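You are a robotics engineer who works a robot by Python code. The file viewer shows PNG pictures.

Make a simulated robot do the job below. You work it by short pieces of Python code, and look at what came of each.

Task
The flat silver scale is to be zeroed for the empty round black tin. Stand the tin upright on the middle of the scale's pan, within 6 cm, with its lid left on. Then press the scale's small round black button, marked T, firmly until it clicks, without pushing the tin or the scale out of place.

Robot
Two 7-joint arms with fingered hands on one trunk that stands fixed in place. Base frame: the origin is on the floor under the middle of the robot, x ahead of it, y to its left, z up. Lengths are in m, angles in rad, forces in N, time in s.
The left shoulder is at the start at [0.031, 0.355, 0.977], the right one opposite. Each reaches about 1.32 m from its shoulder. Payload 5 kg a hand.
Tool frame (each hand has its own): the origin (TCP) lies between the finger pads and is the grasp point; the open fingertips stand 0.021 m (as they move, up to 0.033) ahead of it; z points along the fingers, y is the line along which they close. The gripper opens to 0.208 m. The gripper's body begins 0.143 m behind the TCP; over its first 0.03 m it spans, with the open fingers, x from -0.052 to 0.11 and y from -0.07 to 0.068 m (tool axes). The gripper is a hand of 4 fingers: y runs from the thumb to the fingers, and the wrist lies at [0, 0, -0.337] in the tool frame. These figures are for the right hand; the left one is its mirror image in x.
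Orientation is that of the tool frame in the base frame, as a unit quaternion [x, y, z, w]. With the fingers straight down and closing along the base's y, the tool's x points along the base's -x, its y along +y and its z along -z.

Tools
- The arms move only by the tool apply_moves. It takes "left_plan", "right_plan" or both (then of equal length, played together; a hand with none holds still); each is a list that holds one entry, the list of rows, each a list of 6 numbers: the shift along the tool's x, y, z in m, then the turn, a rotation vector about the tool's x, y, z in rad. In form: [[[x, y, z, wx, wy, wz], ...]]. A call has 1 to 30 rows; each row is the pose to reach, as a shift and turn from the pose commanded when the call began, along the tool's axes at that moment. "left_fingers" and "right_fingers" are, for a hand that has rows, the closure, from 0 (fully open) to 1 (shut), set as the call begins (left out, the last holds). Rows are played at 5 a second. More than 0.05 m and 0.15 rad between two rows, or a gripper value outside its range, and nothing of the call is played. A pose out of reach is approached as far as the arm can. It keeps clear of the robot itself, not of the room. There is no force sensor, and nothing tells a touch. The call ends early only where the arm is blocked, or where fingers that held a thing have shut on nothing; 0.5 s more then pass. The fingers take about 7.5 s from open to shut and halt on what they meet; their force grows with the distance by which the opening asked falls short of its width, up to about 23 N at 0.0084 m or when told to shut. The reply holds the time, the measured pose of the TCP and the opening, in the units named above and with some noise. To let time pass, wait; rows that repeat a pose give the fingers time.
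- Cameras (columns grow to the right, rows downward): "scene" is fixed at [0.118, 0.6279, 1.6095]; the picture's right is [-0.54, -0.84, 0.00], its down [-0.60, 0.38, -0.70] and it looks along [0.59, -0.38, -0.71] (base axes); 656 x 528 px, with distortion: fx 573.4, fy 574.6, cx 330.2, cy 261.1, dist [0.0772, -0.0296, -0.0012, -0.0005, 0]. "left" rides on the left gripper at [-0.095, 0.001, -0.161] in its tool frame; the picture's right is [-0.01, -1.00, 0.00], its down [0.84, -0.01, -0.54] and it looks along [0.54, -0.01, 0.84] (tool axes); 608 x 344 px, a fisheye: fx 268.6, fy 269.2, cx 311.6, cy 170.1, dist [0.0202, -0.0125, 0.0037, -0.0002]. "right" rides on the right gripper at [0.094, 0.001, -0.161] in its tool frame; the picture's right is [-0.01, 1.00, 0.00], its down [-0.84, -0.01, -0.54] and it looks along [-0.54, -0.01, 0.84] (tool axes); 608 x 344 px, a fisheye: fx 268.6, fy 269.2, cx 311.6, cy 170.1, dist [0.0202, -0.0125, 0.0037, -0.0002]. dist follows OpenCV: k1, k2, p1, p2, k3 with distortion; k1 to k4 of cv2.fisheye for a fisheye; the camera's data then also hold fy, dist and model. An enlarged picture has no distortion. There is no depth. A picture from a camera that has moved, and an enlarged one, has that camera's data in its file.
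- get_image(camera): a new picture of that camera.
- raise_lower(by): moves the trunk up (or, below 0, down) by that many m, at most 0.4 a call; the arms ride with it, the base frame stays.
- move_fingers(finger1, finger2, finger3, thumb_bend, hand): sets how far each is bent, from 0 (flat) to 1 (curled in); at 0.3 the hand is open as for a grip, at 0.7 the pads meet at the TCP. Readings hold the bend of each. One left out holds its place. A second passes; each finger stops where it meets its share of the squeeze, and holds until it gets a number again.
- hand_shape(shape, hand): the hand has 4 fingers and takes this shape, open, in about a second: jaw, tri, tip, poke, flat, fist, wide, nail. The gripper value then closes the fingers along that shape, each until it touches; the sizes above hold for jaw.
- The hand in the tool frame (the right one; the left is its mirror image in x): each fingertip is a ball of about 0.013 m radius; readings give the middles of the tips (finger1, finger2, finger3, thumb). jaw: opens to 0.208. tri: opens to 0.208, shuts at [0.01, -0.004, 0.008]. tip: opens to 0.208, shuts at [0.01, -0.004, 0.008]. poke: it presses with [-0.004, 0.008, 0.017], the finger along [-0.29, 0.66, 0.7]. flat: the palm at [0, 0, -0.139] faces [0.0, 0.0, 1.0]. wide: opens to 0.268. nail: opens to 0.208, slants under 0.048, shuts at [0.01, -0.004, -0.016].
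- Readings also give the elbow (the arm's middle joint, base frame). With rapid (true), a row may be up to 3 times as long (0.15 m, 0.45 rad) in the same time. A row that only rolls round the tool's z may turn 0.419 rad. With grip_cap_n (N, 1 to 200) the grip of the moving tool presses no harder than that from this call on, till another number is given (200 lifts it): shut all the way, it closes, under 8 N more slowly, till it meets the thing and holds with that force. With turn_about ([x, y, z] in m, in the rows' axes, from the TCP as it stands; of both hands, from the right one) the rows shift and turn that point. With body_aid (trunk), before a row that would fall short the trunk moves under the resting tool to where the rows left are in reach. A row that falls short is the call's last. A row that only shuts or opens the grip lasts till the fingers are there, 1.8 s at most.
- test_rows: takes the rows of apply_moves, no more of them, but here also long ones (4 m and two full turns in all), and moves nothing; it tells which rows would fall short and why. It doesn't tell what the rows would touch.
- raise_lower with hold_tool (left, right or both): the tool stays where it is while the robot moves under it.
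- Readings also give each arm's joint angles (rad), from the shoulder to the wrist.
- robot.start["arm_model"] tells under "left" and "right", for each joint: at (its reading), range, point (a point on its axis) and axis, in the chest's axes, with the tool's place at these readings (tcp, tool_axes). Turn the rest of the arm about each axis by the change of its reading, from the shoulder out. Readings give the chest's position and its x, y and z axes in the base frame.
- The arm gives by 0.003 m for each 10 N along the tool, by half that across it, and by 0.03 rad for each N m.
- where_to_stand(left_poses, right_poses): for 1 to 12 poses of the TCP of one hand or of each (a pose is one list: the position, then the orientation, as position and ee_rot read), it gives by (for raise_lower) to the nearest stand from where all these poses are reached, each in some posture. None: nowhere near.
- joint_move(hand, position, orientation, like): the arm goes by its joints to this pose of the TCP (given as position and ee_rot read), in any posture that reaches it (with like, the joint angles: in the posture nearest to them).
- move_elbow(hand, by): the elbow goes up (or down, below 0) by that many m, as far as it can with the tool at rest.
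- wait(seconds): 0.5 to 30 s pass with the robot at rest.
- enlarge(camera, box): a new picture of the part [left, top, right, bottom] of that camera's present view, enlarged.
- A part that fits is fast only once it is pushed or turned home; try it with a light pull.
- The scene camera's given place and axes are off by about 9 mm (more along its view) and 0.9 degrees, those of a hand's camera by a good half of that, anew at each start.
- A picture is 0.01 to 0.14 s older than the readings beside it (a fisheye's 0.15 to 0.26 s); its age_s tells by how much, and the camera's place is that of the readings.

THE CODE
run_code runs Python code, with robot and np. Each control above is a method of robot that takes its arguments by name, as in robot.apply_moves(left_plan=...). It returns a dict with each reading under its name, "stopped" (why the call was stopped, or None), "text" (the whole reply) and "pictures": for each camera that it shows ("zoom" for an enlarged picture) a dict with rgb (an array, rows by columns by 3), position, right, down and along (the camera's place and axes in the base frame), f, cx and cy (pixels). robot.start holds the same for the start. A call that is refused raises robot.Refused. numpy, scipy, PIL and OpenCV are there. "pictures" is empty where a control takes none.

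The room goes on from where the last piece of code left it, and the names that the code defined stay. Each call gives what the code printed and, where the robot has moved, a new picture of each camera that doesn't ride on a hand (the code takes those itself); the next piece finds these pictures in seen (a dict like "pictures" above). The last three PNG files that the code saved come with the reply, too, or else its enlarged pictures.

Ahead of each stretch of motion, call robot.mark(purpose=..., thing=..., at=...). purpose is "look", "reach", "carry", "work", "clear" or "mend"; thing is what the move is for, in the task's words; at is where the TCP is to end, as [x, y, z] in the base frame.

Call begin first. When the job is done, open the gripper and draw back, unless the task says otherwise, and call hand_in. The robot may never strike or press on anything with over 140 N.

Request:
begin()

```text
The code runs in /workdir/runs/start0.
time_s: 0.0
left_position: [0.6433, 0.6777, 0.9802]
left_ee_rot: [-0.19, 0.982, 0.0, 0.001]
left_finger_gap: 0.2076
left_shape: jaw
left_bend: [0.3, 0.3, 0.3, 0.3]
left_fingertips: [[-0.0286, 0.1171, 0.0082], [0.0293, 0.1172, 0.0082], [0.029, -0.117, 0.007], [-0.0289, -0.1173, 0.0071]]
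left_joint angles: [-0.278, 2.297, 0.351, 1.491, -0.887, 1.567, -1.023]
left_elbow: [0.1753, 0.7285, 1.2967]
right_position: [0.5706, -0.0008, 1.0036]
right_ee_rot: [-0.188, 0.982, 0.0, 0.0]
right_finger_gap: 0.2075
right_shape: jaw
right_bend: [0.3, 0.3, 0.3, 0.3]
right_fingertips: [[0.0289, 0.1165, 0.0093], [-0.0279, 0.1159, 0.0085], [-0.0294, -0.1161, 0.0092], [0.0285, -0.1172, 0.0082]]
right_joint angles: [2.03, 0.236, -1.339, 1.585, -1.145, 1.871, 2.655]
right_elbow: [0.4904, -0.4407, 1.187]
trunk travel left (down, up): [-0.356, 0.265]
chest position: [0.0115, -0.0004, 0.9767]
chest axes: [[0.999, 0.0, -0.0452], [0.0, 1.0, 0.0], [0.0452, 0.0, 0.999]]
at 0 s; pictures: scene
```

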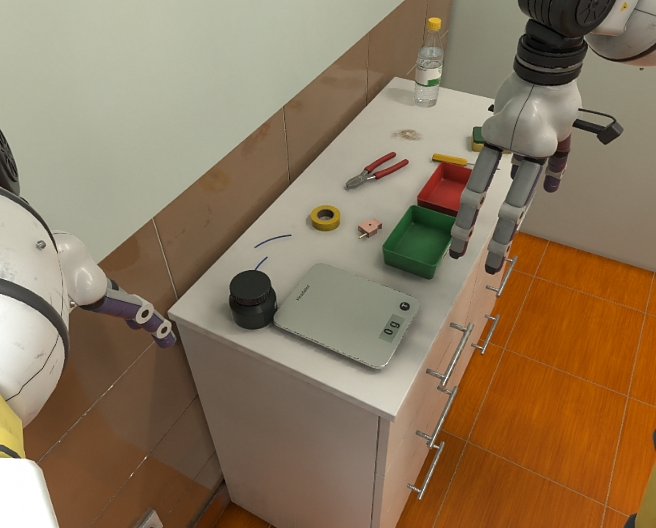

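```python
from PIL import Image
import cv2, json
print(robot.start.keys())
print(robot.start['arm_model'])
s=robot.start['pictures']['scene']
print({k:v for k,v in s.items() if k!='rgb'})
z=robot.enlarge(camera='scene',box=[210,240,440,400])
Z=z['pictures']['zoom']; print({k:v for k,v in Z.items() if k!='rgb'}, Z['rgb'].shape)
Image.fromarray(Z['rgb']).save('z0.png')
L0=robot.get_image(camera='left')['pictures']['left']; R0=robot.get_image(camera='right')['pictures']['right']
print({k:v for k,v in L0.items() if k!='rgb'});print({k:v for k,v in R0.items() if k!='rgb'})
Image.fromarray(L0['rgb']).resize((1216,688),Image.LANCZOS).save('l0.png');Image.fromarray(R0['rgb']).resize((1216,688),Image.LANCZOS).save('r0.png')
```

```text
dict_keys(['stopped', 'text', 'time_s', 'left_position', 'left_ee_rot', 'left_finger_gap', 'left_shape', 'left_bend', 'left_fingertips', 'left_joint angles', 'left_elbow', 'right_position', 'right_ee_rot', 'right_finger_gap', 'right_shape', 'right_bend', 'right_fingertips', 'right_joint angles', 'right_elbow', 'trunk travel left (down, up)', 'chest position', 'chest axes', 'pictures', 'arm_model'])
{'left': {'at': [-0.27733, 2.29616, 0.35064, 1.49103, -0.88733, 1.56696, -1.02276], 'range': [[-1.15192, 2.96706], [-0.40143, 2.56563], [-2.56563, 2.56563], [0.03491, 2.51327], [-2.86234, 2.86234], [-2.00713, 2.00713], [-3.00197, 3.00197]], 'point': [[0.02, 0.2686, 0.0], [0.02, 0.3553, 0.0], [0.0478, 0.4697, 0.0975], [0.1488, 0.7282, 0.3248], [0.3009, 0.7313, 0.3546], [0.616, 0.6778, 0.3677], [0.6185, 0.6778, 0.3127]], 'axis': [[0.0, -1.0, 0.0], [0.9618, 0.0, -0.2739], [-0.1817, -0.7482, -0.6381], [0.1379, 0.6231, -0.7699], [-0.985, 0.1675, -0.0408], [0.1673, 0.9859, 0.0076], [-0.0454, 0.0, 0.999]], 'slides': [False, False, False, False, False, False, False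], 'tcp': [0.6313, 0.6778, 0.0309], 'tool_axes': [[-0.9278, -0.3707, -0.0421], [-0.3703, 0.9288, -0.0168], [0.0454, 0.0, -0.999]]}, 'right': {'at': [2.02912, 0.23492, -1.33902, 1.58528, -1.14441, 1.87134, 2.65465], 'range': [[-1.15192, 2.96706], [-0.40143, 2.56563], [-2.56563, 2.56563], [0.03491, 2.51327], [-2.86234, 2.86234], [-2.00713, 2.00713], [-3.00197, 3.00197]], 'point': [[0.02, -0.2686, 0.0], [0.02, -0.3553, 0.0], [0.1534, -0.3909, 0.0658], [0.4683, -0.4388, 0.2306], [0.5141, -0.304, 0.2919], [0.5426, -0.0002, 0.3879], [0.5451, -0.0002, 0.333]], 'axis': [[0.0, -1.0, 0.0], [0.4424, 0.0, -0.8968], [0.8722, -0.2328, 0.4302], [-0.4785, -0.2234, 0.8492], [0.089, 0.9498, 0.3], [-0.9932, 0.1071, -0.0445], [0.0447, -0.0003, -0.999]], 'slides': [False, False, False, False, False, False, False], 'tcp': [0.5577, -0.0003, 0.0511], 'tool_axes': [[-0.9279, -0.3705, -0.0414], [-0.3701, 0.9288, -0.0169], [0.0447, -0.0003, -0.999]]}}
{'position': array([0.118 , 0.6279, 1.6095]), 'right': array([-0.5391, -0.8422,  0.    ]), 'down': array([-0.6004,  0.3843, -0.7013]), 'along': array([ 0.5906, -0.378 , -0.7129]), 'f': 573.4, 'cx': 330.2, 'cy': 261.1, 'fy': 574.6, 'dist': array([ 0.0772, -0.0296, -0.0012, -0.0005,  0.    ]), 'model': 'radial', 'age_s': 0.029}
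{'position': array([0.118 , 0.6279, 1.6095]), 'right': array([-0.5391, -0.8422,  0.    ]), 'down': array([-0.6004,  0.3843, -0.7013]), 'along': array([ 0.5906, -0.378 , -0.7129]), 'f': 1641.0, 'cx': 342.5, 'cy': 96.0, 'age_s': 0.029} (527, 656, 3)
{'position': array([0.7311, 0.7138, 1.1408]), 'right': array([ 3.843e-01, -9.233e-01,  3.000e-04]), 'down': array([-0.7782, -0.3237,  0.5382]), 'along': array([-0.4968, -0.2069, -0.8428]), 'f': 268.6, 'cx': 311.6, 'cy': 170.1, 'fy': 269.2, 'dist': array([ 0.0202, -0.0125,  0.0037, -0.0002]), 'model': 'fisheye', 'age_s': 0.164}
{'position': array([ 0.4832, -0.0342,  1.1649]), 'right': array([-3.581e-01,  9.337e-01, -5.000e-04]), 'down': array([0.7871, 0.3021, 0.5378]), 'along': array([ 0.5023,  0.1922, -0.8431]), 'f': 268.6, 'cx': 311.6, 'cy': 170.1, 'fy': 269.2, 'dist': array([ 0.0202, -0.0125,  0.0037, -0.0002]), 'model': 'fisheye', 'age_s': 0.167}
at 0 s; pictures: z0.png, l0.png, r0.png
```

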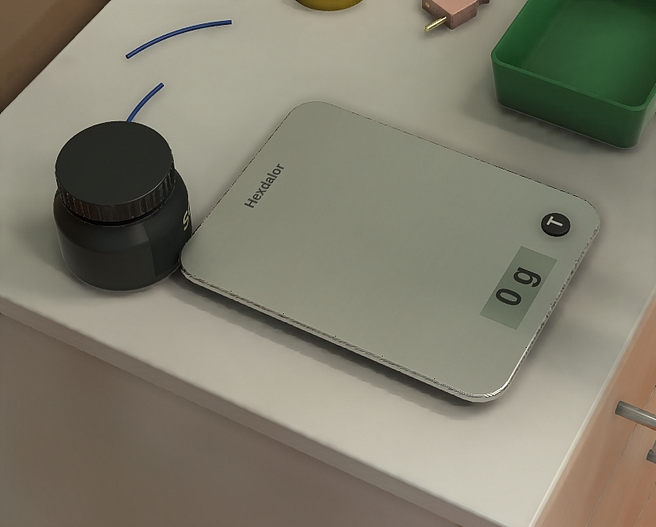

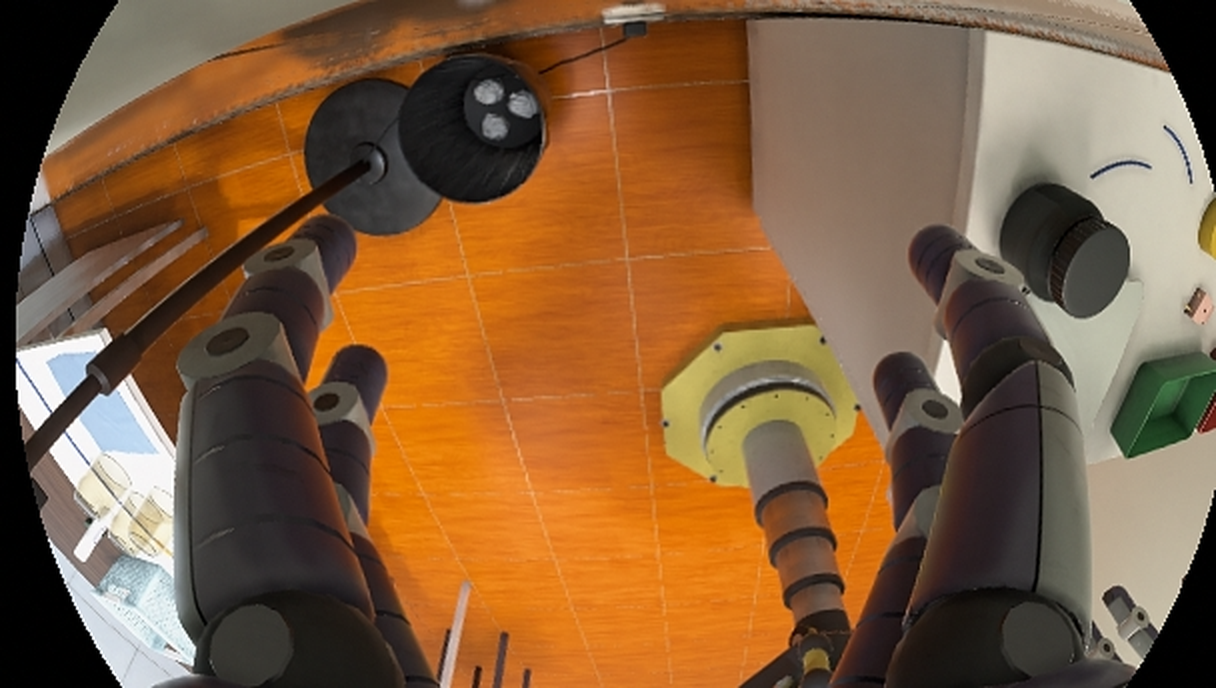

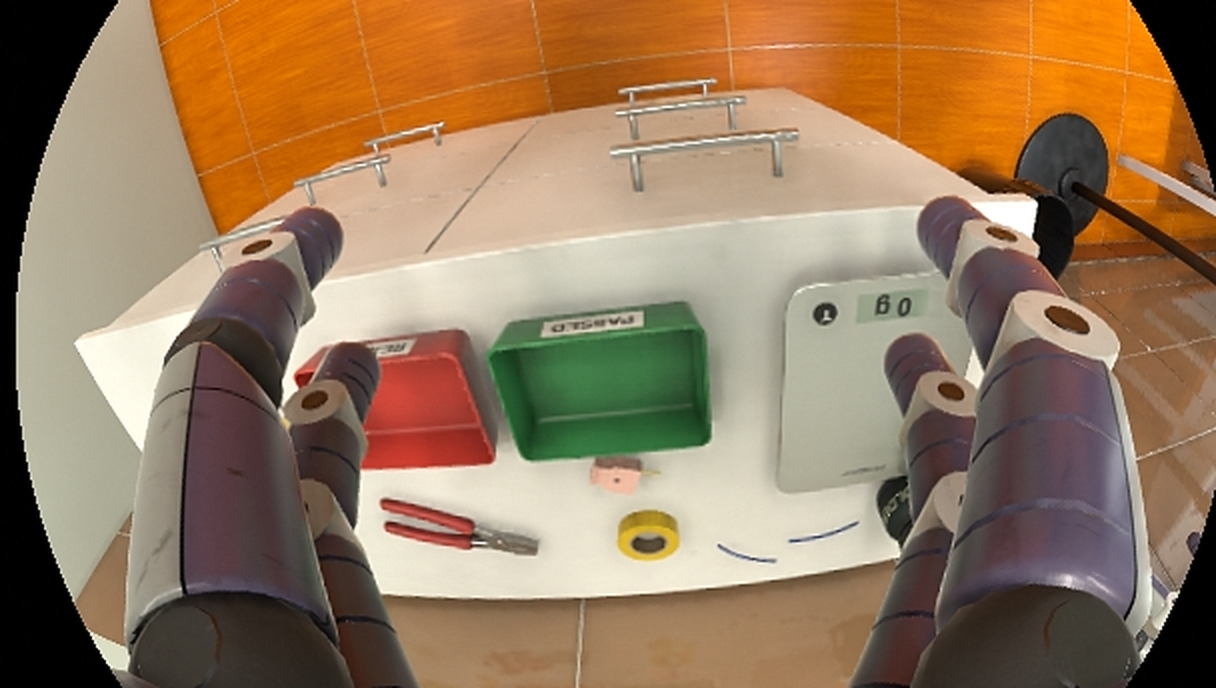

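```python
from scipy.spatial.transform import Rotation as Rot
def ray(c,u,v):
    m=c.get('model'); fx=c['f']; fy=c.get('fy',fx)
    K=np.array([[fx,0,c['cx']],[0,fy,c['cy']],[0,0,1.]])
    p=np.array([[[u,v]]],float)
    if m=='fisheye':
        xd=(u-c['cx'])/fx; yd=(v-c['cy'])/fy; rd=np.hypot(xd,yd); k=c['dist']; t=rd
        for i in range(30): t=rd/(1+k[0]*t**2+k[1]*t**4+k[2]*t**6+k[3]*t**8)
        d=np.array([np.sin(t)*xd/max(rd,1e-9),np.sin(t)*yd/max(rd,1e-9),np.cos(t)])
    elif m=='radial':
        x=cv2.undistortPoints(p,K,np.array(c['dist']))[0,0]; d=np.array([x[0],x[1],1])
    else: d=np.array([(u-c['cx'])/fx,(v-c['cy'])/fy,1])
    w=d[0]*np.array(c['right'])+d[1]*np.array(c['down'])+d[2]*np.array(c['along'])
    return np.array(c['position']),w/np.linalg.norm(w)
def proj(c,P):
    q=np.array(P)-c['position']; d=np.array([q@c['right'],q@c['down'],q@c['along']])
    m=c.get('model'); fx=c['f']; fy=c.get('fy',fx)
    if m=='fisheye':
        r=np.hypot(d[0],d[1]); t=np.arctan2(r,d[2]); k=c['dist']; td=t*(1+k[0]*t**2+k[1]*t**4+k[2]*t**6+k[3]*t**8)
        return np.array([c['cx']+fx*td*d[0]/r,c['cy']+fy*td*d[1]/r])
    if m=='radial':
        K=np.array([[fx,0,c['cx']],[0,fy,c['cy']],[0,0,1.]])
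        return cv2.projectPoints(d.reshape(1,3),np.zeros(3),np.zeros(3),K,np.array(c['dist']))[0].ravel()
    return np.array([c['cx']+fx*d[0]/d[2],c['cy']+fy*d[1]/d[2]])
def onz(c,u,v,z):
    o,d=ray(c,u,v); return o+d*(z-o[2])/d[2]
def tri(*rs):
    A=np.zeros((3,3));b=np.zeros(3)
    for o,d in rs:
        M=np.eye(3)-np.outer(d,d);A+=M;b+=M@o
    P=np.linalg.solve(A,b)
    return P,[float(np.linalg.norm(np.cross(P-o,d))) for o,d in rs]
def zoom(cam,box,name):
    z=robot.enlarge(camera=cam,box=box)['pictures']['zoom']; Image.fromarray(z['rgb']).save(name)
    print(name,{k:v for k,v in z.items() if k!='rgb'},z['rgb'].shape); return z
np.set_printoptions(precision=4,suppress=True)
Z1=zoom('scene',[200,245,310,335],'z1.png')
ZR=zoom('right',[370,120,500,290],'zr.png')
ZL=zoom('left',[480,50,608,180],'zl.png')
```

```text
z1.png {'position': array([0.118 , 0.6279, 1.6095]), 'right': array([-0.5391, -0.8422,  0.    ]), 'down': array([-0.6004,  0.3843, -0.7013]), 'along': array([ 0.5906, -0.378 , -0.7129]), 'f': 3371.4, 'cx': 768.4, 'cy': 94.1, 'age_s': 0.029} (527, 656, 3)
zr.png {'position': array([ 0.4832, -0.0342,  1.1649]), 'right': array([-0.3581,  0.9337, -0.0005]), 'down': array([0.7871, 0.3021, 0.5378]), 'along': array([ 0.5023,  0.1922, -0.8431]), 'f': 756.9, 'cx': -125.0, 'cy': 170.2, 'age_s': 0.167} (608, 608, 3)
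zl.png {'position': array([0.7311, 0.7138, 1.1408]), 'right': array([ 0.3843, -0.9233,  0.0003]), 'down': array([-0.7782, -0.3237,  0.5382]), 'along': array([-0.4968, -0.2069, -0.8428]), 'f': 275.3, 'cx': 17.5, 'cy': 590.2, 'age_s': 0.164} (608, 608, 3)
at 0 s; pictures: z1.png, zr.png, zl.png
```

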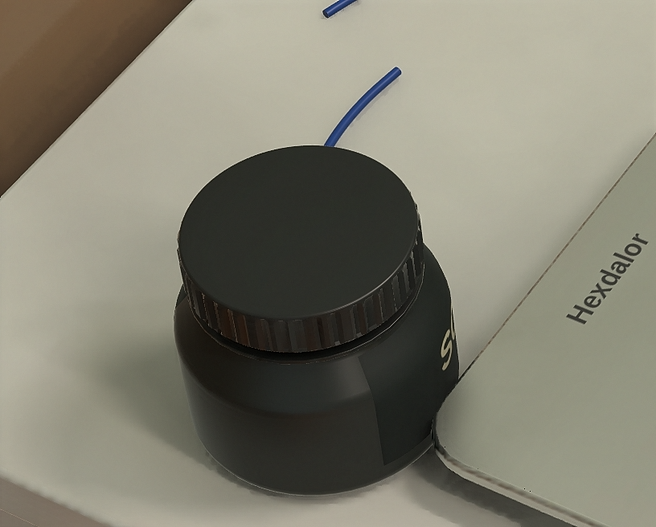

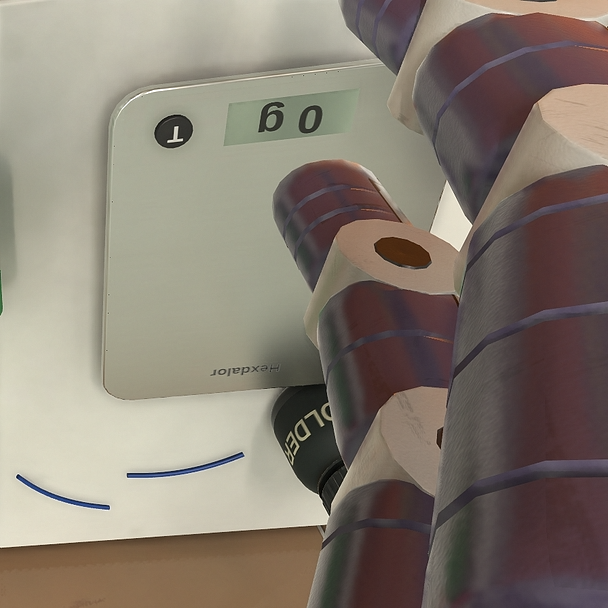

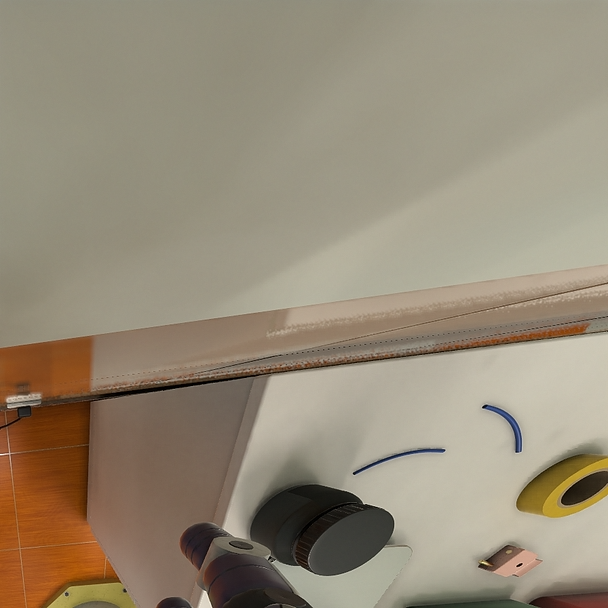

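```python
Z0=Z
pts={'wA1':[(Z0,162,85),(ZR,127,475),(ZL,444,450)],
'wA2':[(ZR,243,455),(ZL,353,472)],
'wBa':[(Z0,127,56),(ZR,109,507),(ZL,484,405)],
'wBb':[(Z0,231,22),(ZR,17,476),(ZL,519,451)],
'btn':[(Z0,555.5,223),(ZR,174,132)],
'lcd1':[(Z0,521,246),(ZR,223,146)],
'lcd2':[(Z0,557,259),(ZR,228,103)],
'lcd3':[(Z0,517,330),(ZR,359,89)],
'lcd4':[(Z0,480,315),(ZR,353,136)],
'lid':[(Z1,298,230),(ZL,351,541)]}
for k,v in pts.items():
    print(k,tri(*[ray(*a) for a in v]))
    if len(v)==3:
        for i,j in[(0,1),(0,2),(1,2)]: print('   ',i,j,tri(ray(*v[i]),ray(*v[j])))
```

```text
wA1 (array([0.8619, 0.3036, 0.8223]), [0.012469717862060558, 0.0030977855329391104, 0.010033741996082065])
    0 1 (array([0.8564, 0.3044, 0.8208]), [0.0074993602203895495, 0.007499360220389568])
    0 2 (array([0.8652, 0.2983, 0.8154]), [0.010864573528248227, 0.010864573528248201])
    1 2 (array([0.8662, 0.3041, 0.8271]), [0.0038879047442940675, 0.0038879047442939565])
wA2 (array([0.8171, 0.3677, 0.8269]), [0.0035049402815751814, 0.0035049402815750335])
wBa (array([0.8999, 0.3112, 0.822 ]), [0.012043607579097117, 0.003128765340001117, 0.009468519256494008])
    0 1 (array([0.8938, 0.3114, 0.8213]), [0.007269038302143663, 0.007269038302143741])
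    0 2 (array([0.9039, 0.3058, 0.8148]), [0.010346492581205383, 0.010346492581205815])
    1 2 (array([0.9042, 0.3122, 0.8266]), [0.003502315387667767, 0.003502315387668023])
wBb (array([0.8915, 0.2316, 0.8218]), [0.01232472773952175, 0.002954516712020348, 0.009607783914974508])
    0 1 (array([0.8867, 0.2323, 0.8198]), [0.007526063884764884, 0.007526063884764805])
    0 2 (array([0.8932, 0.2281, 0.8173]), [0.010816494428521534, 0.010816494428521811])
    1 2 (array([0.8957, 0.2316, 0.8265]), [0.003478554149618211, 0.0034785541496181837])
btn (array([0.599 , 0.1681, 0.8392]), [0.004221329969196943, 0.004221329969197097])
lcd1 (array([0.5971, 0.1961, 0.8378]), [0.004641166662291758, 0.004641166662291464])
lcd2 (array([0.5765, 0.1843, 0.838 ]), [0.004015130947199388, 0.004015130947199243])
lcd3 (array([0.5471, 0.2369, 0.8392]), [0.004450951486791689, 0.004450951486791332])
lcd4 (array([0.5675, 0.2493, 0.8412]), [0.0054720171281891095, 0.0054720171281890185])
lid (array([0.7542, 0.3831, 0.8869]), [0.00902681037815113, 0.009026810378150979])
at 0 s; pictures: none, as the robot has not moved
```

```python
S=robot.start['pictures']['scene']
for n,(u,v) in {'backleft':(169,312),'frontleft':(395,416),'backright':(394,77)}.items(): print(n,onz(S,u,v,0.822))
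for n,(u,v) in {'sBL':(172,268),'sBR':(303,94),'sFR':(608,199),'sFL':(499,406)}.items(): print(n,onz(Z0,u,v,0.838))
st=robot.start
def pose(r,h): return np.array(r[h+'_position']),Rot.from_quat(r[h+'_ee_rot'])
tips={}
for h in('left','right'):
    p,R=pose(st,h); tips[h]=p+R.apply(st[h+'_fingertips'])
    print(h,tips[h],[proj(S,t) for t in tips[h]])
def mark(c,Ps,name,rad=None,scale=1):
    im=np.ascontiguousarray(c['rgb']).copy()
    if scale!=1: im=cv2.resize(im,None,fx=scale,fy=scale,interpolation=cv2.INTER_CUBIC)
    for P in Ps:
        u=(proj(c,P)+0.5)*scale-0.5
        if np.abs(u).max()>5000: continue
        r=2 if rad is None else rad*c['f']*scale/((np.array(P)-c['position'])@c['along'] if c.get('model')!='fisheye' else np.linalg.norm(P-c['position']))
        cv2.circle(im,(int(u[0]*16),int(u[1]*16)),int(r*16),(0,255,0),1,cv2.LINE_AA,4)
    Image.fromarray(im).save(name)
Z2=zoom('scene',[425,200,535,290],'z2.png'); mark(Z2,tips['right'],'z2.png',0.013)
Z3=zoom('scene',[110,280,220,370],'z3.png'); mark(Z3,tips['left'],'z3.png',0.013)
mark(L0,tips['left'],'l0m.png',0.013,2)
```

```text
backleft [0.8176 0.5172 0.822 ]
frontleft [0.4405 0.3048 0.822 ]
backright [ 1.2771 -0.3244  0.822 ]
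sBL [0.6906 0.3824 0.838 ]
sBR [0.7728 0.2398 0.838 ]
sFR [0.5927 0.1283 0.838 ]
sFL [0.5066 0.2759 0.838 ]
left [[0.6262 0.797  0.972 ]
 [0.5724 0.7755 0.9719]
 [0.66   0.5583 0.9732]
 [0.7139 0.5796 0.9732]] [array([-25.5759, 437.9224]), array([  4.0115, 465.2341]), array([161.4987, 329.0864]), array([133.0531, 310.238 ])]
right [[ 0.5007  0.0968  0.9943]
 [ 0.5537  0.1172  0.9951]
 [ 0.6408 -0.0978  0.9944]
 [ 0.5874 -0.1202  0.9954]] [array([490.7386, 259.4121]), array([456.6322, 243.5497]), array([516.789 , 169.3561]), array([549.3467, 180.1998])]
z2.png {'position': array([0.118 , 0.6279, 1.6095]), 'right': array([-0.5391, -0.8422,  0.    ]), 'down': array([-0.6004,  0.3843, -0.7013]), 'along': array([ 0.5906, -0.378 , -0.7129]), 'f': 3374.4, 'cx': -547.7, 'cy': 357.6, 'age_s': 0.029} (527, 656, 3)
z3.png {'position': array([0.118 , 0.6279, 1.6095]), 'right': array([-0.5391, -0.8422,  0.    ]), 'down': array([-0.6004,  0.3843, -0.7013]), 'along': array([ 0.5906, -0.378 , -0.7129]), 'f': 3383.5, 'cx': 1293.8, 'cy': -110.8, 'age_s': 0.029} (527, 656, 3)
at 0 s; pictures: z2.png, z3.png, l0m.png
```

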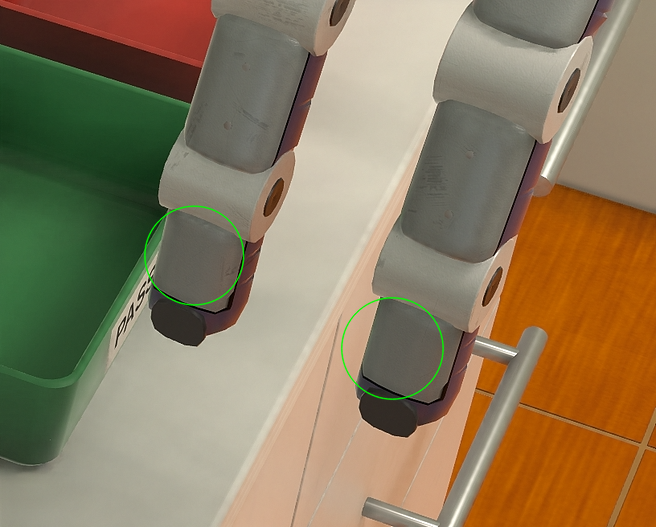

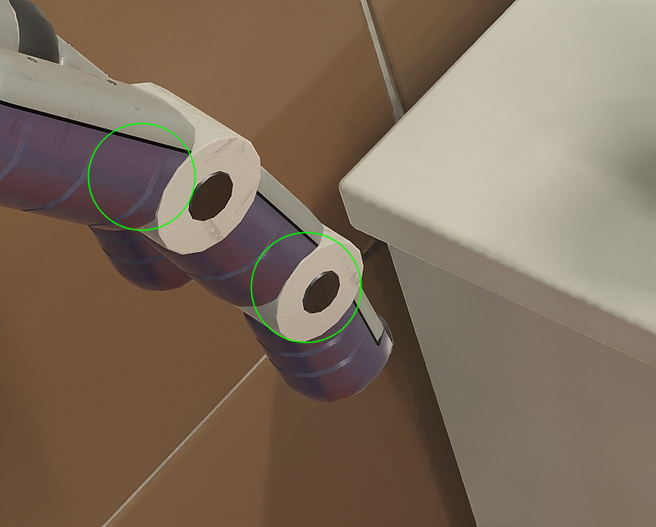

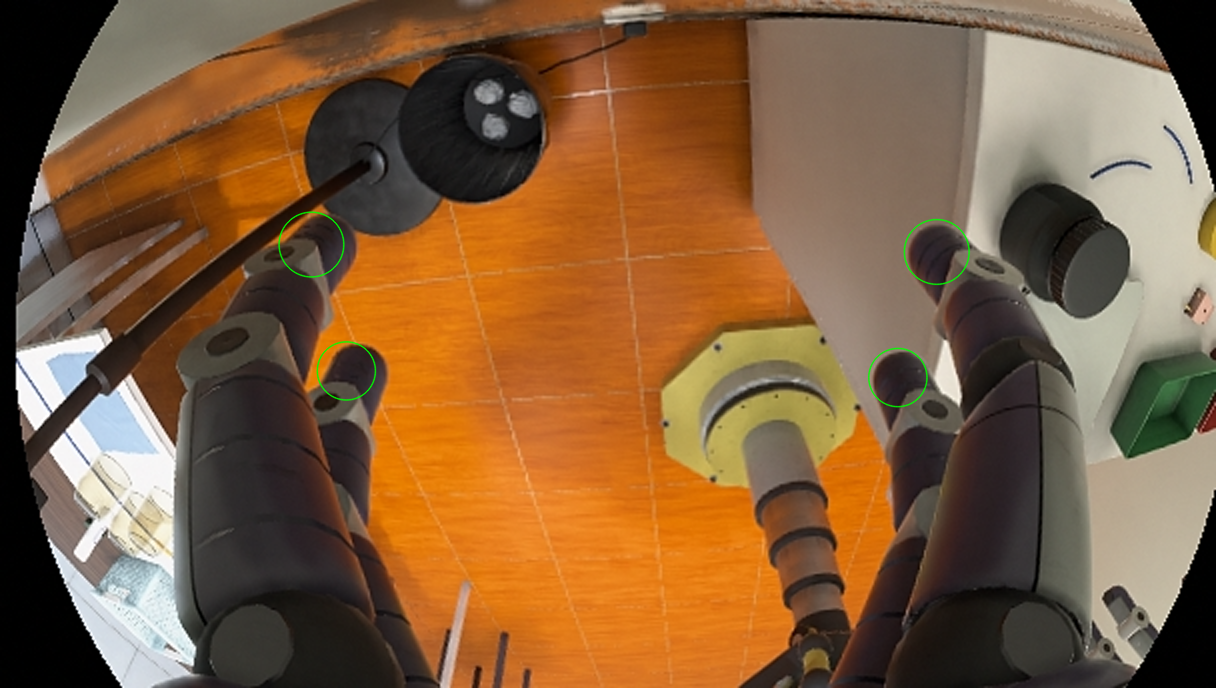

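```python
print('corner',tri(ray(ZL,268,376),ray(Z3,341,183)))
n=np.array([0.877,0.479,0]); t=np.array([-0.479,0.877,0])
for a in [(ZL,90,402),(ZL,40,406)]:
    P=onz(*a,0); print(P,P@n)
print(L0['position']@n)
Z4=zoom('scene',[370,240,560,420],'z4.png')
ZR2=zoom('right',[270,10,430,170],'zr2.png')
mark(R0,tips['right'],'r0m.png',0.013,2)
```

```text
corner (array([0.8468, 0.5098, 0.8034]), [0.009055126182920394, 0.009055126182920712])
[0.8596 0.4982 0.    ] 0.9925477365412942
[0.7835 0.6514 0.    ] 0.9991932912532512
0.9830848999999999
z4.png {'position': array([0.118 , 0.6279, 1.6095]), 'right': array([-0.5391, -0.8422,  0.    ]), 'down': array([-0.6004,  0.3843, -0.7013]), 'along': array([ 0.5906, -0.378 , -0.7129]), 'f': 1691.0, 'cx': -65.7, 'cy': 61.9, 'age_s': 0.029} (527, 656, 3)
zr2.png {'position': array([ 0.4832, -0.0342,  1.1649]), 'right': array([-0.3581,  0.9337, -0.0005]), 'down': array([0.7871, 0.3021, 0.5378]), 'along': array([ 0.5023,  0.1922, -0.8431]), 'f': 838.4, 'cx': 152.5, 'cy': 608.2, 'age_s': 0.167} (608, 608, 3)
at 0 s; pictures: z4.png, zr2.png, r0m.png
```

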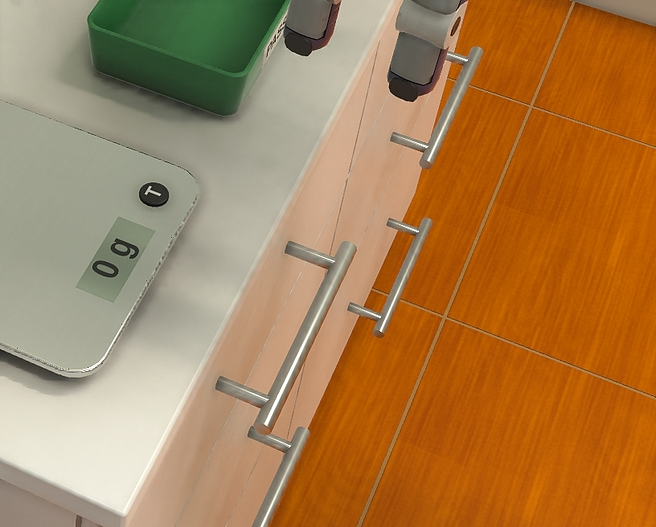

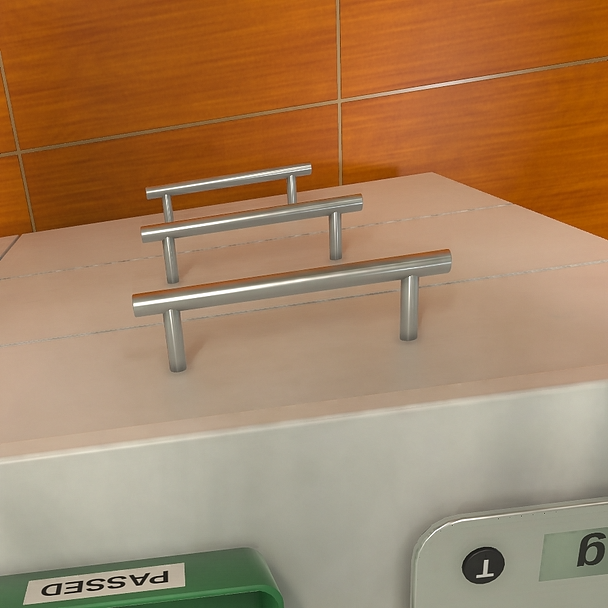

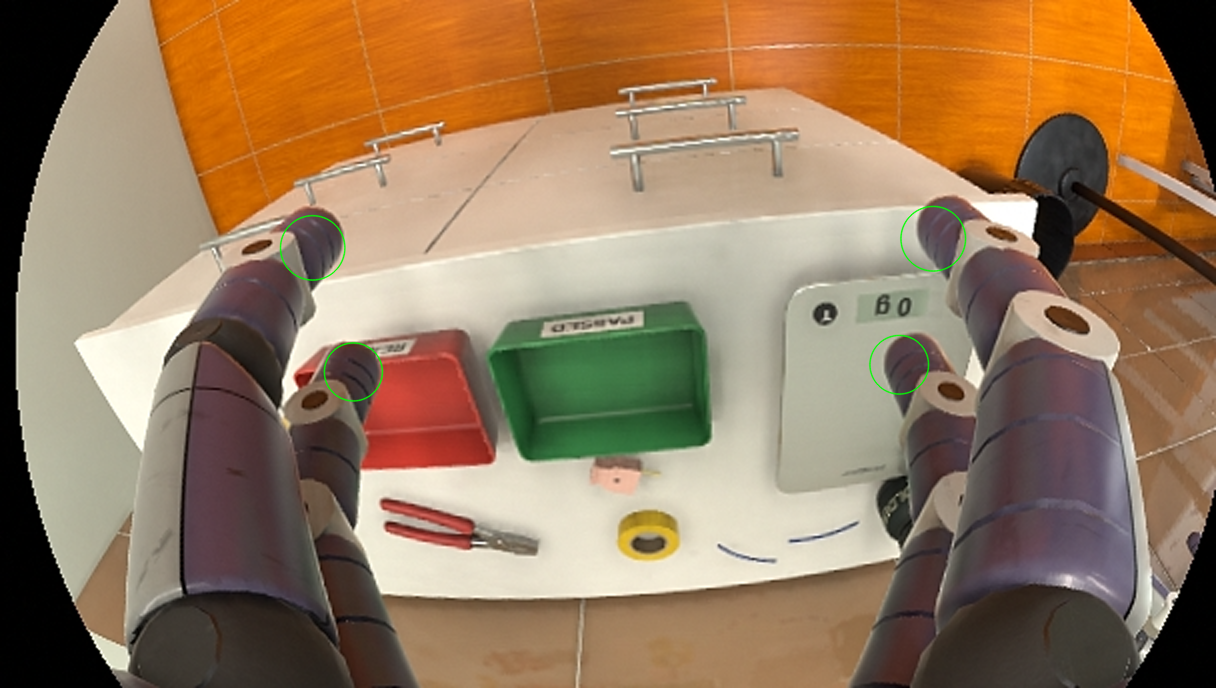

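```python
from scipy.optimize import least_squares
for c in (S,Z0,Z1,Z2,Z3,Z4): c['cam']='scene'
for c in (R0,ZR,ZR2): c['cam']='right'
for c in (L0,ZL): c['cam']='left'
print(onz(Z4,445,316,0),onz(ZR2,20,152,0),onz(Z4,531,106,0),onz(R0,366/2,111/2,0))
def corr(c,x):
    # x: shift (camera axes) and rotation vector (camera axes)
    M=np.array([c['right'],c['down'],c['along']]).T
    M2=M@Rot.from_rotvec(x[3:]).as_matrix()
    d=dict(c); d['position']=np.array(c['position'])+M@x[:3]; d['right'],d['down'],d['along']=M2.T
    return d
h2=lambda c,u,v:(c,(u+.5)/2-.5,(v+.5)/2-.5)
pts.update({'h1r':[(Z4,349,246),(ZR2,134,305)],'h1l':[(Z4,262,428),(ZR2,450,261)],
'p1r':[(Z4,288,247),(ZR2,178,368)],'p1l':[(Z4,219,384),(ZR2,409,337)],
'h2r':[(Z4,303,431),(ZR2,142,234)],'fl1':[(Z4,445,316),(ZR2,20,152)],
'cFL':[(Z4,124,516),h2(R0,1036,197)],'cBL':[(ZL,268,376),(Z3,341,183)]})
pts['btn']=[(Z0,555.5,223),(ZR,174,132),(ZR2,484,566)]
known=[((Z2,198,287),tips['right'][1],0.003),((Z2,402,381),tips['right'][0],0.003),((Z3,330,347),tips['left'][2],0.003),((Z3,148,237),tips['left'][3],0.003),
(h2(R0,947,228),tips['right'][0],0.003),(h2(R0,912,362),tips['right'][1],0.003),(h2(R0,352,369),tips['right'][2],0.003),(h2(R0,312,238),tips['right'][3],0.003),
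(h2(L0,326,245),tips['left'][0],0.003),(h2(L0,359,372),tips['left'][1],0.003),(h2(L0,900,379),tips['left'][2],0.003),(h2(L0,938,255),tips['left'][3],0.003)]
planes={'top':['wA1','wA2','wBa','wBb','cFL','cBL'],'pan':['lcd1','lcd2','lcd3','lcd4'],'h':['h1r','h1l','p1r','p1l']}
floor=['fl1']
cams=['scene','left','right']
def BA(verbose=True):
    global CX,PT
    keys=list(pts); P0=np.array([tri(*[ray(*a) for a in pts[k]])[0] for k in keys])
    def loc(a):
        c=a[0]; o,d=ray(*a); M=np.array([c['right'],c['down'],c['along']]).T
        return cams.index(c['cam']),o,M,np.linalg.solve(M,d)
    obs=[(i,loc(a)) for i,k in enumerate(keys) for a in pts[k]]
    kn=[(loc(a),P,s) for a,P,s in known]
    def f(x):
        C=x[:18].reshape(3,6); P=x[18:].reshape(-1,3); r=[]
        Rs=[Rot.from_rotvec(c[3:]).as_matrix() for c in C]
        r+=list(C[0]/np.array([.005,.005,.008,.009,.009,.009]))
        for j in(1,2): r+=list(C[j]/np.array([.003,.003,.004,.0055,.0055,.0055]))
        for i,(j,o,M,d) in obs:
            q=P[i]-o-M@C[j,:3]; r+=list(np.cross(q,M@Rs[j]@d)/(0.0005+0.0012*np.linalg.norm(q)))
        for (j,o,M,d),Q,s in kn:
            r+=list(np.cross(Q-o-M@C[j,:3],M@Rs[j]@d)/s)
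        for pl in planes.values():
            zz=np.array([P[keys.index(k),2] for k in pl]); r+=list((zz-zz.mean())/0.001)
        for k in floor: r.append(P[keys.index(k),2]/0.002)
        return np.array(r)
    s=least_squares(f,np.r_[np.zeros(18),P0.ravel()],loss='soft_l1',f_scale=2)
    CX=dict(zip(cams,s.x[:18].reshape(3,6))); PT=dict(zip(keys,s.x[18:].reshape(-1,3)))
    sd=np.sqrt(np.diag(np.linalg.inv(s.jac.T@s.jac)))
    if verbose:
        print('cost',s.cost,CX)
        for i,k in enumerate(keys): print(k,PT[k],sd[18+3*i:21+3*i],np.round(tri(*[ray(cc(a[0]),a[1],a[2]) for a in pts[k]])[1],4))
cc=lambda c:corr(c,CX[c['cam']])
BA()
```

```text
[ 0.782  -0.5023  0.    ] [ 0.6172 -0.157   0.    ] [ 0.9648 -0.8363  0.    ] [ 0.8131 -0.5309  0.    ]
cost 286.80250941078066 {'scene': array([ 0.0053, -0.0169, -0.0025, -0.006 , -0.0076,  0.0162]), 'left': array([-0.0013, -0.0017, -0.0012,  0.002 , -0.0121, -0.0152]), 'right': array([ 0.0076,  0.0019,  0.0041,  0.0074, -0.0468, -0.0103])}
wA1 [0.8771 0.2951 0.8073] [0.0034 0.0027 0.0037] [0.0014 0.0004 0.0013]
wA2 [0.8264 0.3581 0.8067] [0.003  0.0029 0.0038] [0.0001 0.0001]
wBa [0.9165 0.3029 0.8068] [0.0038 0.0027 0.0038] [0.0005 0.0002 0.0005]
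wBb [0.9074 0.2225 0.8074] [0.0039 0.0027 0.0037] [0.0022 0.0016 0.0006]
btn [0.6095 0.1603 0.8318] [0.002  0.0021 0.0033] [0.0001 0.0001 0.0001]
lcd1 [0.6082 0.1879 0.83  ] [0.0021 0.0021 0.0031] [0.0002 0.0002]
lcd2 [0.5871 0.1764 0.8301] [0.002  0.002  0.0031] [0.0001 0.0001]
lcd3 [0.5587 0.2286 0.83  ] [0.002  0.0022 0.0031] [0.0001 0.0001]
lcd4 [0.5801 0.2415 0.8304] [0.0021 0.0023 0.0031] [0.0007 0.0007]
lid [0.762  0.3837 0.8856] [0.0024 0.0025 0.003 ] [0.0002 0.0002]
h1r [ 0.5959 -0.0197  0.6688] [0.0027 0.0034 0.0052] [0.0007 0.0007]
h1l [0.5138 0.1328 0.6694] [0.0024 0.0028 0.0051] [0.0003 0.0003]
p1r [0.6202 0.0164 0.6688] [0.0029 0.0033 0.0052] [0.0013 0.0013]
p1l [0.557  0.1327 0.6691] [0.0025 0.0028 0.0051] [0.0009 0.0009]
h2r [ 0.5999 -0.0294  0.4079] [0.0044 0.0061 0.0125] [0.0006 0.0006]
fl1 [ 0.6281 -0.2077  0.0016] [0.0054 0.0108 0.0022] [0.0028 0.0028]
cFL [0.4542 0.2952 0.8065] [0.0025 0.0025 0.0037] [0.0026 0.0026]
cBL [0.8523 0.5145 0.8072] [0.0028 0.002  0.0038] [0.0011 0.0011]
at 0 s; pictures: none, as the robot has not moved
```

```python
def zoom(cam,box,name):
    z=robot.enlarge(camera=cam,box=box)['pictures']['zoom']; Image.fromarray(z['rgb']).save(name); z['cam']=cam; return z
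ZR3=zoom('right',[130,15,240,125],'zr3.png')
ZL2=zoom('left',[300,110,450,260],'zl2.png')
ZL3=zoom('left',[495,85,575,165],'zl3.png')
```

```text
at 0 s; pictures: zr3.png, zl2.png, zl3.png
```

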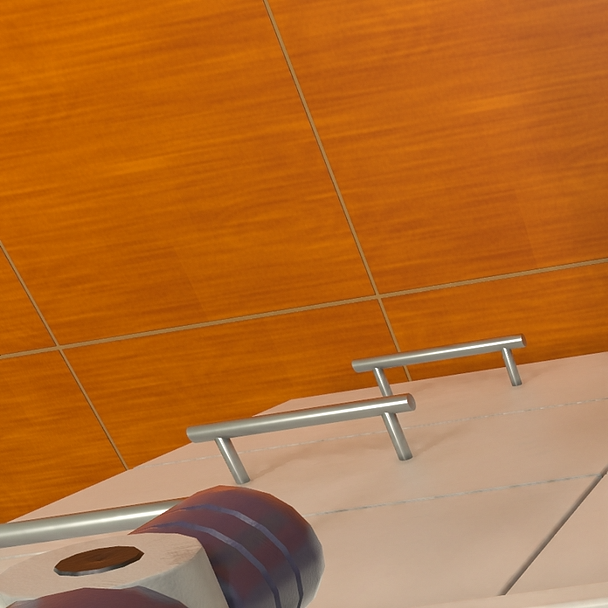

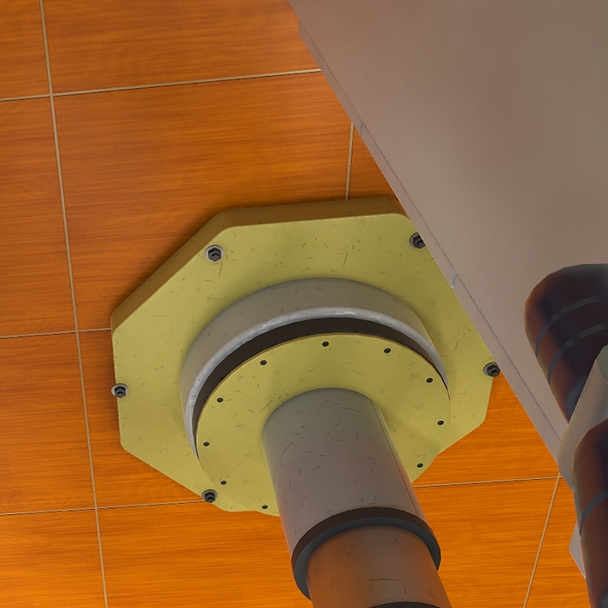

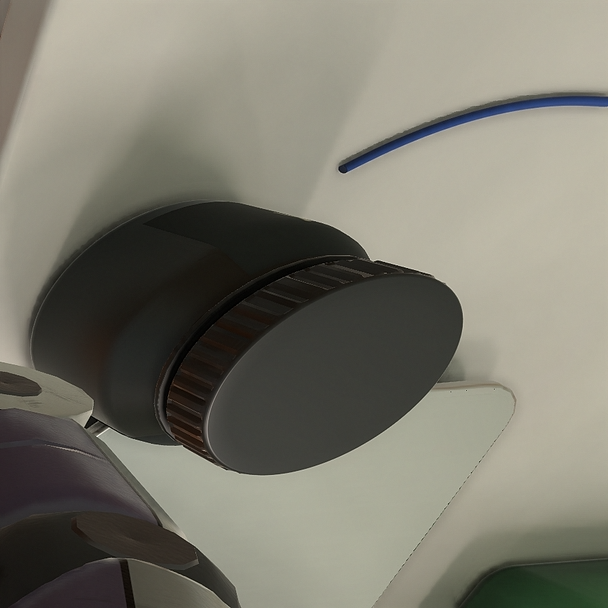

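```python
pts['fl1']=[(Z4,445,316),(ZR3,378,296)]; pts['fl2']=[(Z4,531,106),(ZR3,59,347)]; floor=['fl1','fl2']
pts['h5l']=[(Z4,426,164),(ZR3,411,402)]; pts['h5r']=[(Z4,477,50),(ZR3,190,434)]
pts['h6l']=[(Z4,379,333),(ZR3,522,341)]; pts['h6r']=[(Z4,427,221),(ZR3,354,366)]
pts['lid']=[(Z1,298,229),(ZL3,331,376)]
pts['wA2']=[(ZR,243,455),(ZL3,342,168)]
planes['h5']=['h5l','h5r'];planes['h6']=['h6l','h6r']
BA()
def circ(C,r,z,N=60): a=np.linspace(0,2*np.pi,N,endpoint=False); return np.c_[C[0]+r*np.cos(a),C[1]+r*np.sin(a),np.full(N,z)]
zt=np.mean([PT[k][2] for k in planes['top']])-0.001; lid=PT['lid']
print(np.linalg.norm(onz(cc(Z1),179,240,lid[2])-onz(cc(Z1),418,220,lid[2])))
M=np.r_[circ(lid,0.035,lid[2]),circ(lid,0.042,zt+0.004),circ(lid,0.042,zt+0.045)]
mark(cc(Z1),M,'a.png');mark(cc(ZL3),M,'b.png')
```

```text
cost 12.810674653465579 {'scene': array([ 0.0031, -0.0032, -0.003 ,  0.0101, -0.0067,  0.0093]), 'left': array([-0.0015, -0.0007, -0.001 , -0.0009, -0.0082, -0.0018]), 'right': array([-0.001 ,  0.0021,  0.0044,  0.0022, -0.0076,  0.0035])}
wA1 [0.8692 0.3003 0.8209] [0.0022 0.002  0.0022] [0.0004 0.0002 0.0006]
wA2 [0.8195 0.3633 0.8212] [0.002  0.0022 0.0022] [0.0002 0.0002]
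wBa [0.9076 0.308  0.8206] [0.0023 0.0021 0.0023] [0.0006 0.0005 0.0003]
wBb [0.8984 0.2278 0.8208] [0.0024 0.0021 0.0022] [0.0004 0.0003 0.0003]
btn [0.6064 0.164  0.8423] [0.0017 0.0018 0.0025] [0.0004 0.0002 0.0002]
lcd1 [0.6051 0.1916 0.8412] [0.0017 0.0018 0.0021] [0.0001 0.0001]
lcd2 [0.5842 0.1799 0.8413] [0.0017 0.0018 0.0021] [0.0002 0.0002]
lcd3 [0.5559 0.2326 0.8414] [0.0017 0.0019 0.0021] [0.0005 0.0005]
lcd4 [0.5771 0.2456 0.8419] [0.0017 0.0019 0.0022] [0.0012 0.0012]
lid [0.7564 0.3864 0.8947] [0.0018 0.0023 0.0024] [0.0002 0.0002]
h1r [ 0.5896 -0.0085  0.6922] [0.002  0.0021 0.0028] [0.0001 0.0001]
h1l [0.5101 0.1389 0.6923] [0.0019 0.002  0.0027] [0.0002 0.0002]
p1r [0.6129 0.0264 0.692 ] [0.002  0.0021 0.0027] [0.0001 0.0001]
p1l [0.5519 0.139  0.692 ] [0.0019 0.002  0.0027] [0.0006 0.0006]
h2r [ 0.5878 -0.0083  0.4634] [0.0026 0.0028 0.0054] [0.0003 0.0003]
fl1 [ 0.8053 -0.5054  0.0001] [0.0047 0.0058 0.002 ] [0.0001 0.0001]
cFL [0.4512 0.2997 0.8204] [0.0019 0.0021 0.0022] [0.002 0.002]
cBL [0.8456 0.5161 0.8205] [0.002  0.0018 0.0024] [0.0001 0.0001]
fl2 [ 0.9896 -0.8443  0.    ] [0.0058 0.0078 0.002 ] [0.0002 0.0002]
h5l [ 0.7411 -0.2896  0.4621] [0.0043 0.0051 0.0082] [0.0004 0.0004]
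h5r [ 0.8209 -0.4372  0.462 ] [0.0052 0.0068 0.0083] [0.0004 0.0004]
h6l [ 0.7405 -0.2914  0.2048] [0.0045 0.0056 0.0093] [0.0009 0.0009]
h6r [ 0.8199 -0.4378  0.2048] [0.0053 0.0069 0.0093] [0.0002 0.0002]
0.06933270239809489
at 0 s; pictures: a.png, b.png
```

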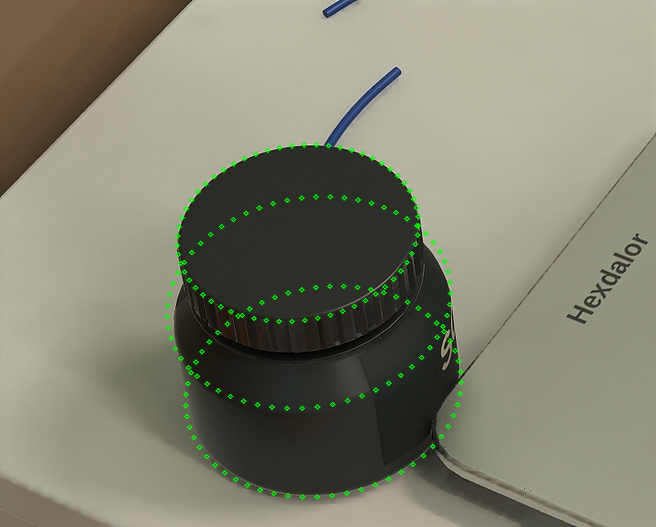

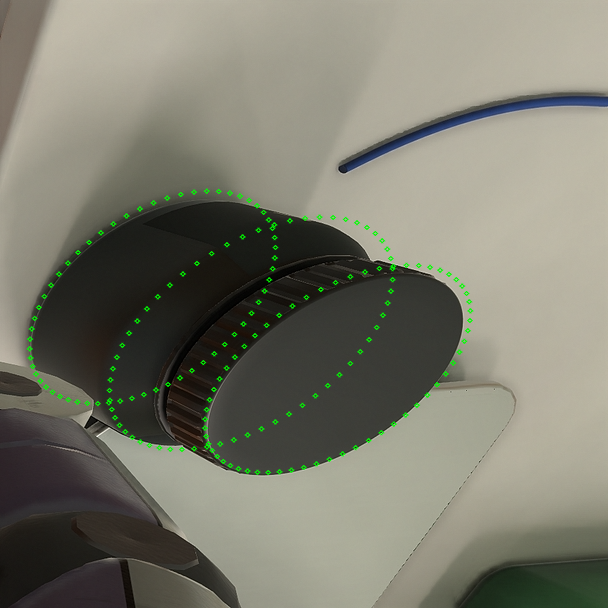

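```python
zp=0.8413
e=PT['cBL']-PT['cFL']; n=np.r_[e[:2]/np.linalg.norm(e[:2]),0]; t=np.array([-n[1],n[0],0]); print(n,PT['cBL']@n)
for a in [(90,402),(40,406)]: print('wall',onz(cc(ZL),*a,0)@n)
c0=cc(Z0)
edges={'back':[(190,243),(289,112)],'right':[(330,103),(585,192)],'front':[(597,224),(507,388)],'left':[(465,393),(195,277)]}
E={k:[onz(c0,*p,zp)[:2] for p in v] for k,v in edges.items()}
def inter(a,b):
    s=np.linalg.solve(np.c_[a[1]-a[0],b[0]-b[1]],b[0]-a[0]); return a[0]+s[0]*(a[1]-a[0])
ks=list(E); SC=np.array([inter(E[ks[i]],E[ks[(i+1)%4]]) for i in range(4)]); print(SC,SC.mean(0),np.linalg.norm(SC-np.roll(SC,1,0),axis=1))
tin=np.array([0.755,0.386])
def Rdown(yaw): # yaw: direction of tool y in base
    y=np.array([np.cos(yaw),np.sin(yaw),0]); z=np.array([0,0,-1.]); return Rot.from_matrix(np.c_[np.cross(y,z),y,z])
for deg in(112,120,130,140,150,160):
    R=Rdown(np.radians(deg)); d=[]
    for g in(0.075,0.046):
        d.append(min(-cv2.pointPolygonTest((SC*1000).astype(np.float32),tuple(map(float,(tin+R.apply([sx*.029,sy*g,0])[:2])*1000)),True)-13 for sx in(1,-1) for sy in(1,-1)))
    print(deg,d)
cmd={h:pose(st,h) for h in('left','right')}
def rows(h,poses):
    p,R=cmd[h]; return [[list(map(float,np.r_[R.inv().apply(P-p),(R.inv()*Q).as_rotvec()])) for P,Q in poses]]
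def sm(s): return s*s*(3-2*s)
def bez(ctrl,s):
    c=[np.array(x,float) for x in ctrl]
    while len(c)>1: c=[a+(b-a)*s for a,b in zip(c,c[1:])]
    return c[0]
def path(h,ctrl,R1,N):
    p,R=cmd[h]; w=(R.inv()*R1).as_rotvec()
    ss=np.linspace(0,1,400); P=np.array([bez([p]+list(ctrl),s) for s in ss]); L=np.r_[0,np.cumsum(np.linalg.norm(np.diff(P,axis=0),axis=1))]; L/=max(L[-1],1e-9)
    return [(bez([p]+list(ctrl),np.interp(sm(i/N),L,ss)),R*Rot.from_rotvec(w*sm(i/N))) for i in range(1,N+1)]
Rg=Rdown(np.radians(120))
pl=path('left',[[*tin,0.95]],Rg,14)
print(robot.test_rows(left_plan=rows('left',pl+[(np.r_[tin,0.856],Rg),(np.r_[tin,0.91],Rg),(np.r_[SC.mean(0),0.88],Rg)]))['text'])
```

```text
[0.8767 0.4811 0.    ] 0.9896079630521413
wall 0.9938732432673085
wall 1.001365180224053
[[0.7901 0.234 ]
 [0.6036 0.1237]
 [0.5188 0.2743]
 [0.7071 0.3786]] [0.6549 0.2526] [0.1668 0.2167 0.1728 0.2153]
112 [-6.776362324775553, -2.8159393774329065]
120 [3.391901142523789, 3.3155736158041726]
130 [16.86629833918662, 11.276010339582434]
140 [29.850645971348854, 2.8912365140721157]
150 [19.57430189920219, -5.280542233995443]
160 [7.798826380664117, -14.08388688606845]
every row is in reach
left fingertips at the last pose, as now bent (base frame): [[0.621, 0.369, 0.872], [0.57, 0.34, 0.872], [0.687, 0.137, 0.872], [0.737, 0.166, 0.872]]
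at 0 s; pictures: scene
```

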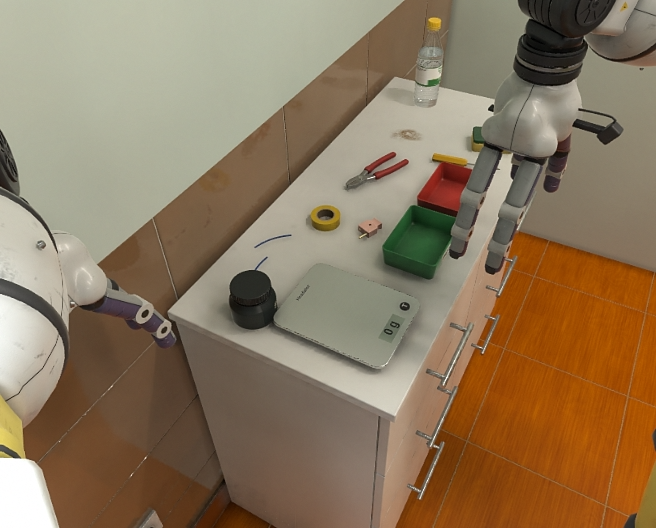

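```python
def go(h,pl,**kw):
    r=robot.apply_moves(**{h+'_plan':rows(h,pl)},**kw); cmd[h]=pl[-1]; print(r['text']); return r
def shot(cam,name):
    c=robot.get_image(camera=cam)['pictures'][cam]; c['cam']=cam
    Image.fromarray(c['rgb']).resize((c['rgb'].shape[1]*2,c['rgb'].shape[0]*2),Image.LANCZOS).save(name); return c
Rg=Rdown(np.radians(132))
hov=np.r_[tin,0.955]
robot.mark(purpose='reach',thing='round black tin',at=list(map(float,hov)))
r=go('left',path('left',[[0.665,0.57,0.985],[0.745,0.40,0.995],hov],Rg,14),left_fingers=0.41)
L1=shot('left','l1.png')
M=np.r_[circ(tin,0.0345,0.894),circ(tin,0.041,0.86),np.c_[SC,np.full(4,zp)],[PT[k] for k in('wA1','wA2','wBa','wBb','btn','cBL')]]
mark(cc(L1),M,'l1m.png',None,2)
```

```text
time_s: 3.3
left_position: [0.7555, 0.3867, 0.956]
left_ee_rot: [-0.359, 0.933, 0.001, -0.001]
left_finger_gap: 0.1233
left_shape: jaw
left_bend: [0.47, 0.47, 0.46, 0.46]
left_fingertips: [[-0.0293, 0.0733, 0.0086], [0.0289, 0.0729, 0.0089], [0.0289, -0.0743, 0.0088], [-0.0288, -0.0744, 0.0096]]
left_joint angles: [-0.731, 2.524, 0.934, 1.424, -0.942, 1.576, -0.239]
left_elbow: [0.3514, 0.6271, 1.2686]
right_position: [0.5706, -0.0007, 1.0038]
right_ee_rot: [-0.189, 0.982, 0.0, 0.0]
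right_finger_gap: 0.2075
right_shape: jaw
right_bend: [0.3, 0.3, 0.3, 0.3]
right_fingertips: [[0.0289, 0.1165, 0.0093], [-0.0279, 0.1159, 0.0085], [-0.0294, -0.1161, 0.0092], [0.0285, -0.1172, 0.0082]]
right_joint angles: [2.03, 0.234, -1.339, 1.585, -1.143, 1.873, 2.655]
right_elbow: [0.4904, -0.4407, 1.187]
left joints allow a turn about the tool's z of: [2.793, -3.142]
trunk travel left (down, up): [-0.356, 0.265]
chest position: [0.0116, -0.0004, 0.9762]
chest axes: [[0.999, 0.0, -0.0455], [0.0, 1.0, 0.0], [0.0455, 0.0, 0.999]]
at 3 s; pictures: scene, l1.png, l1m.png
```

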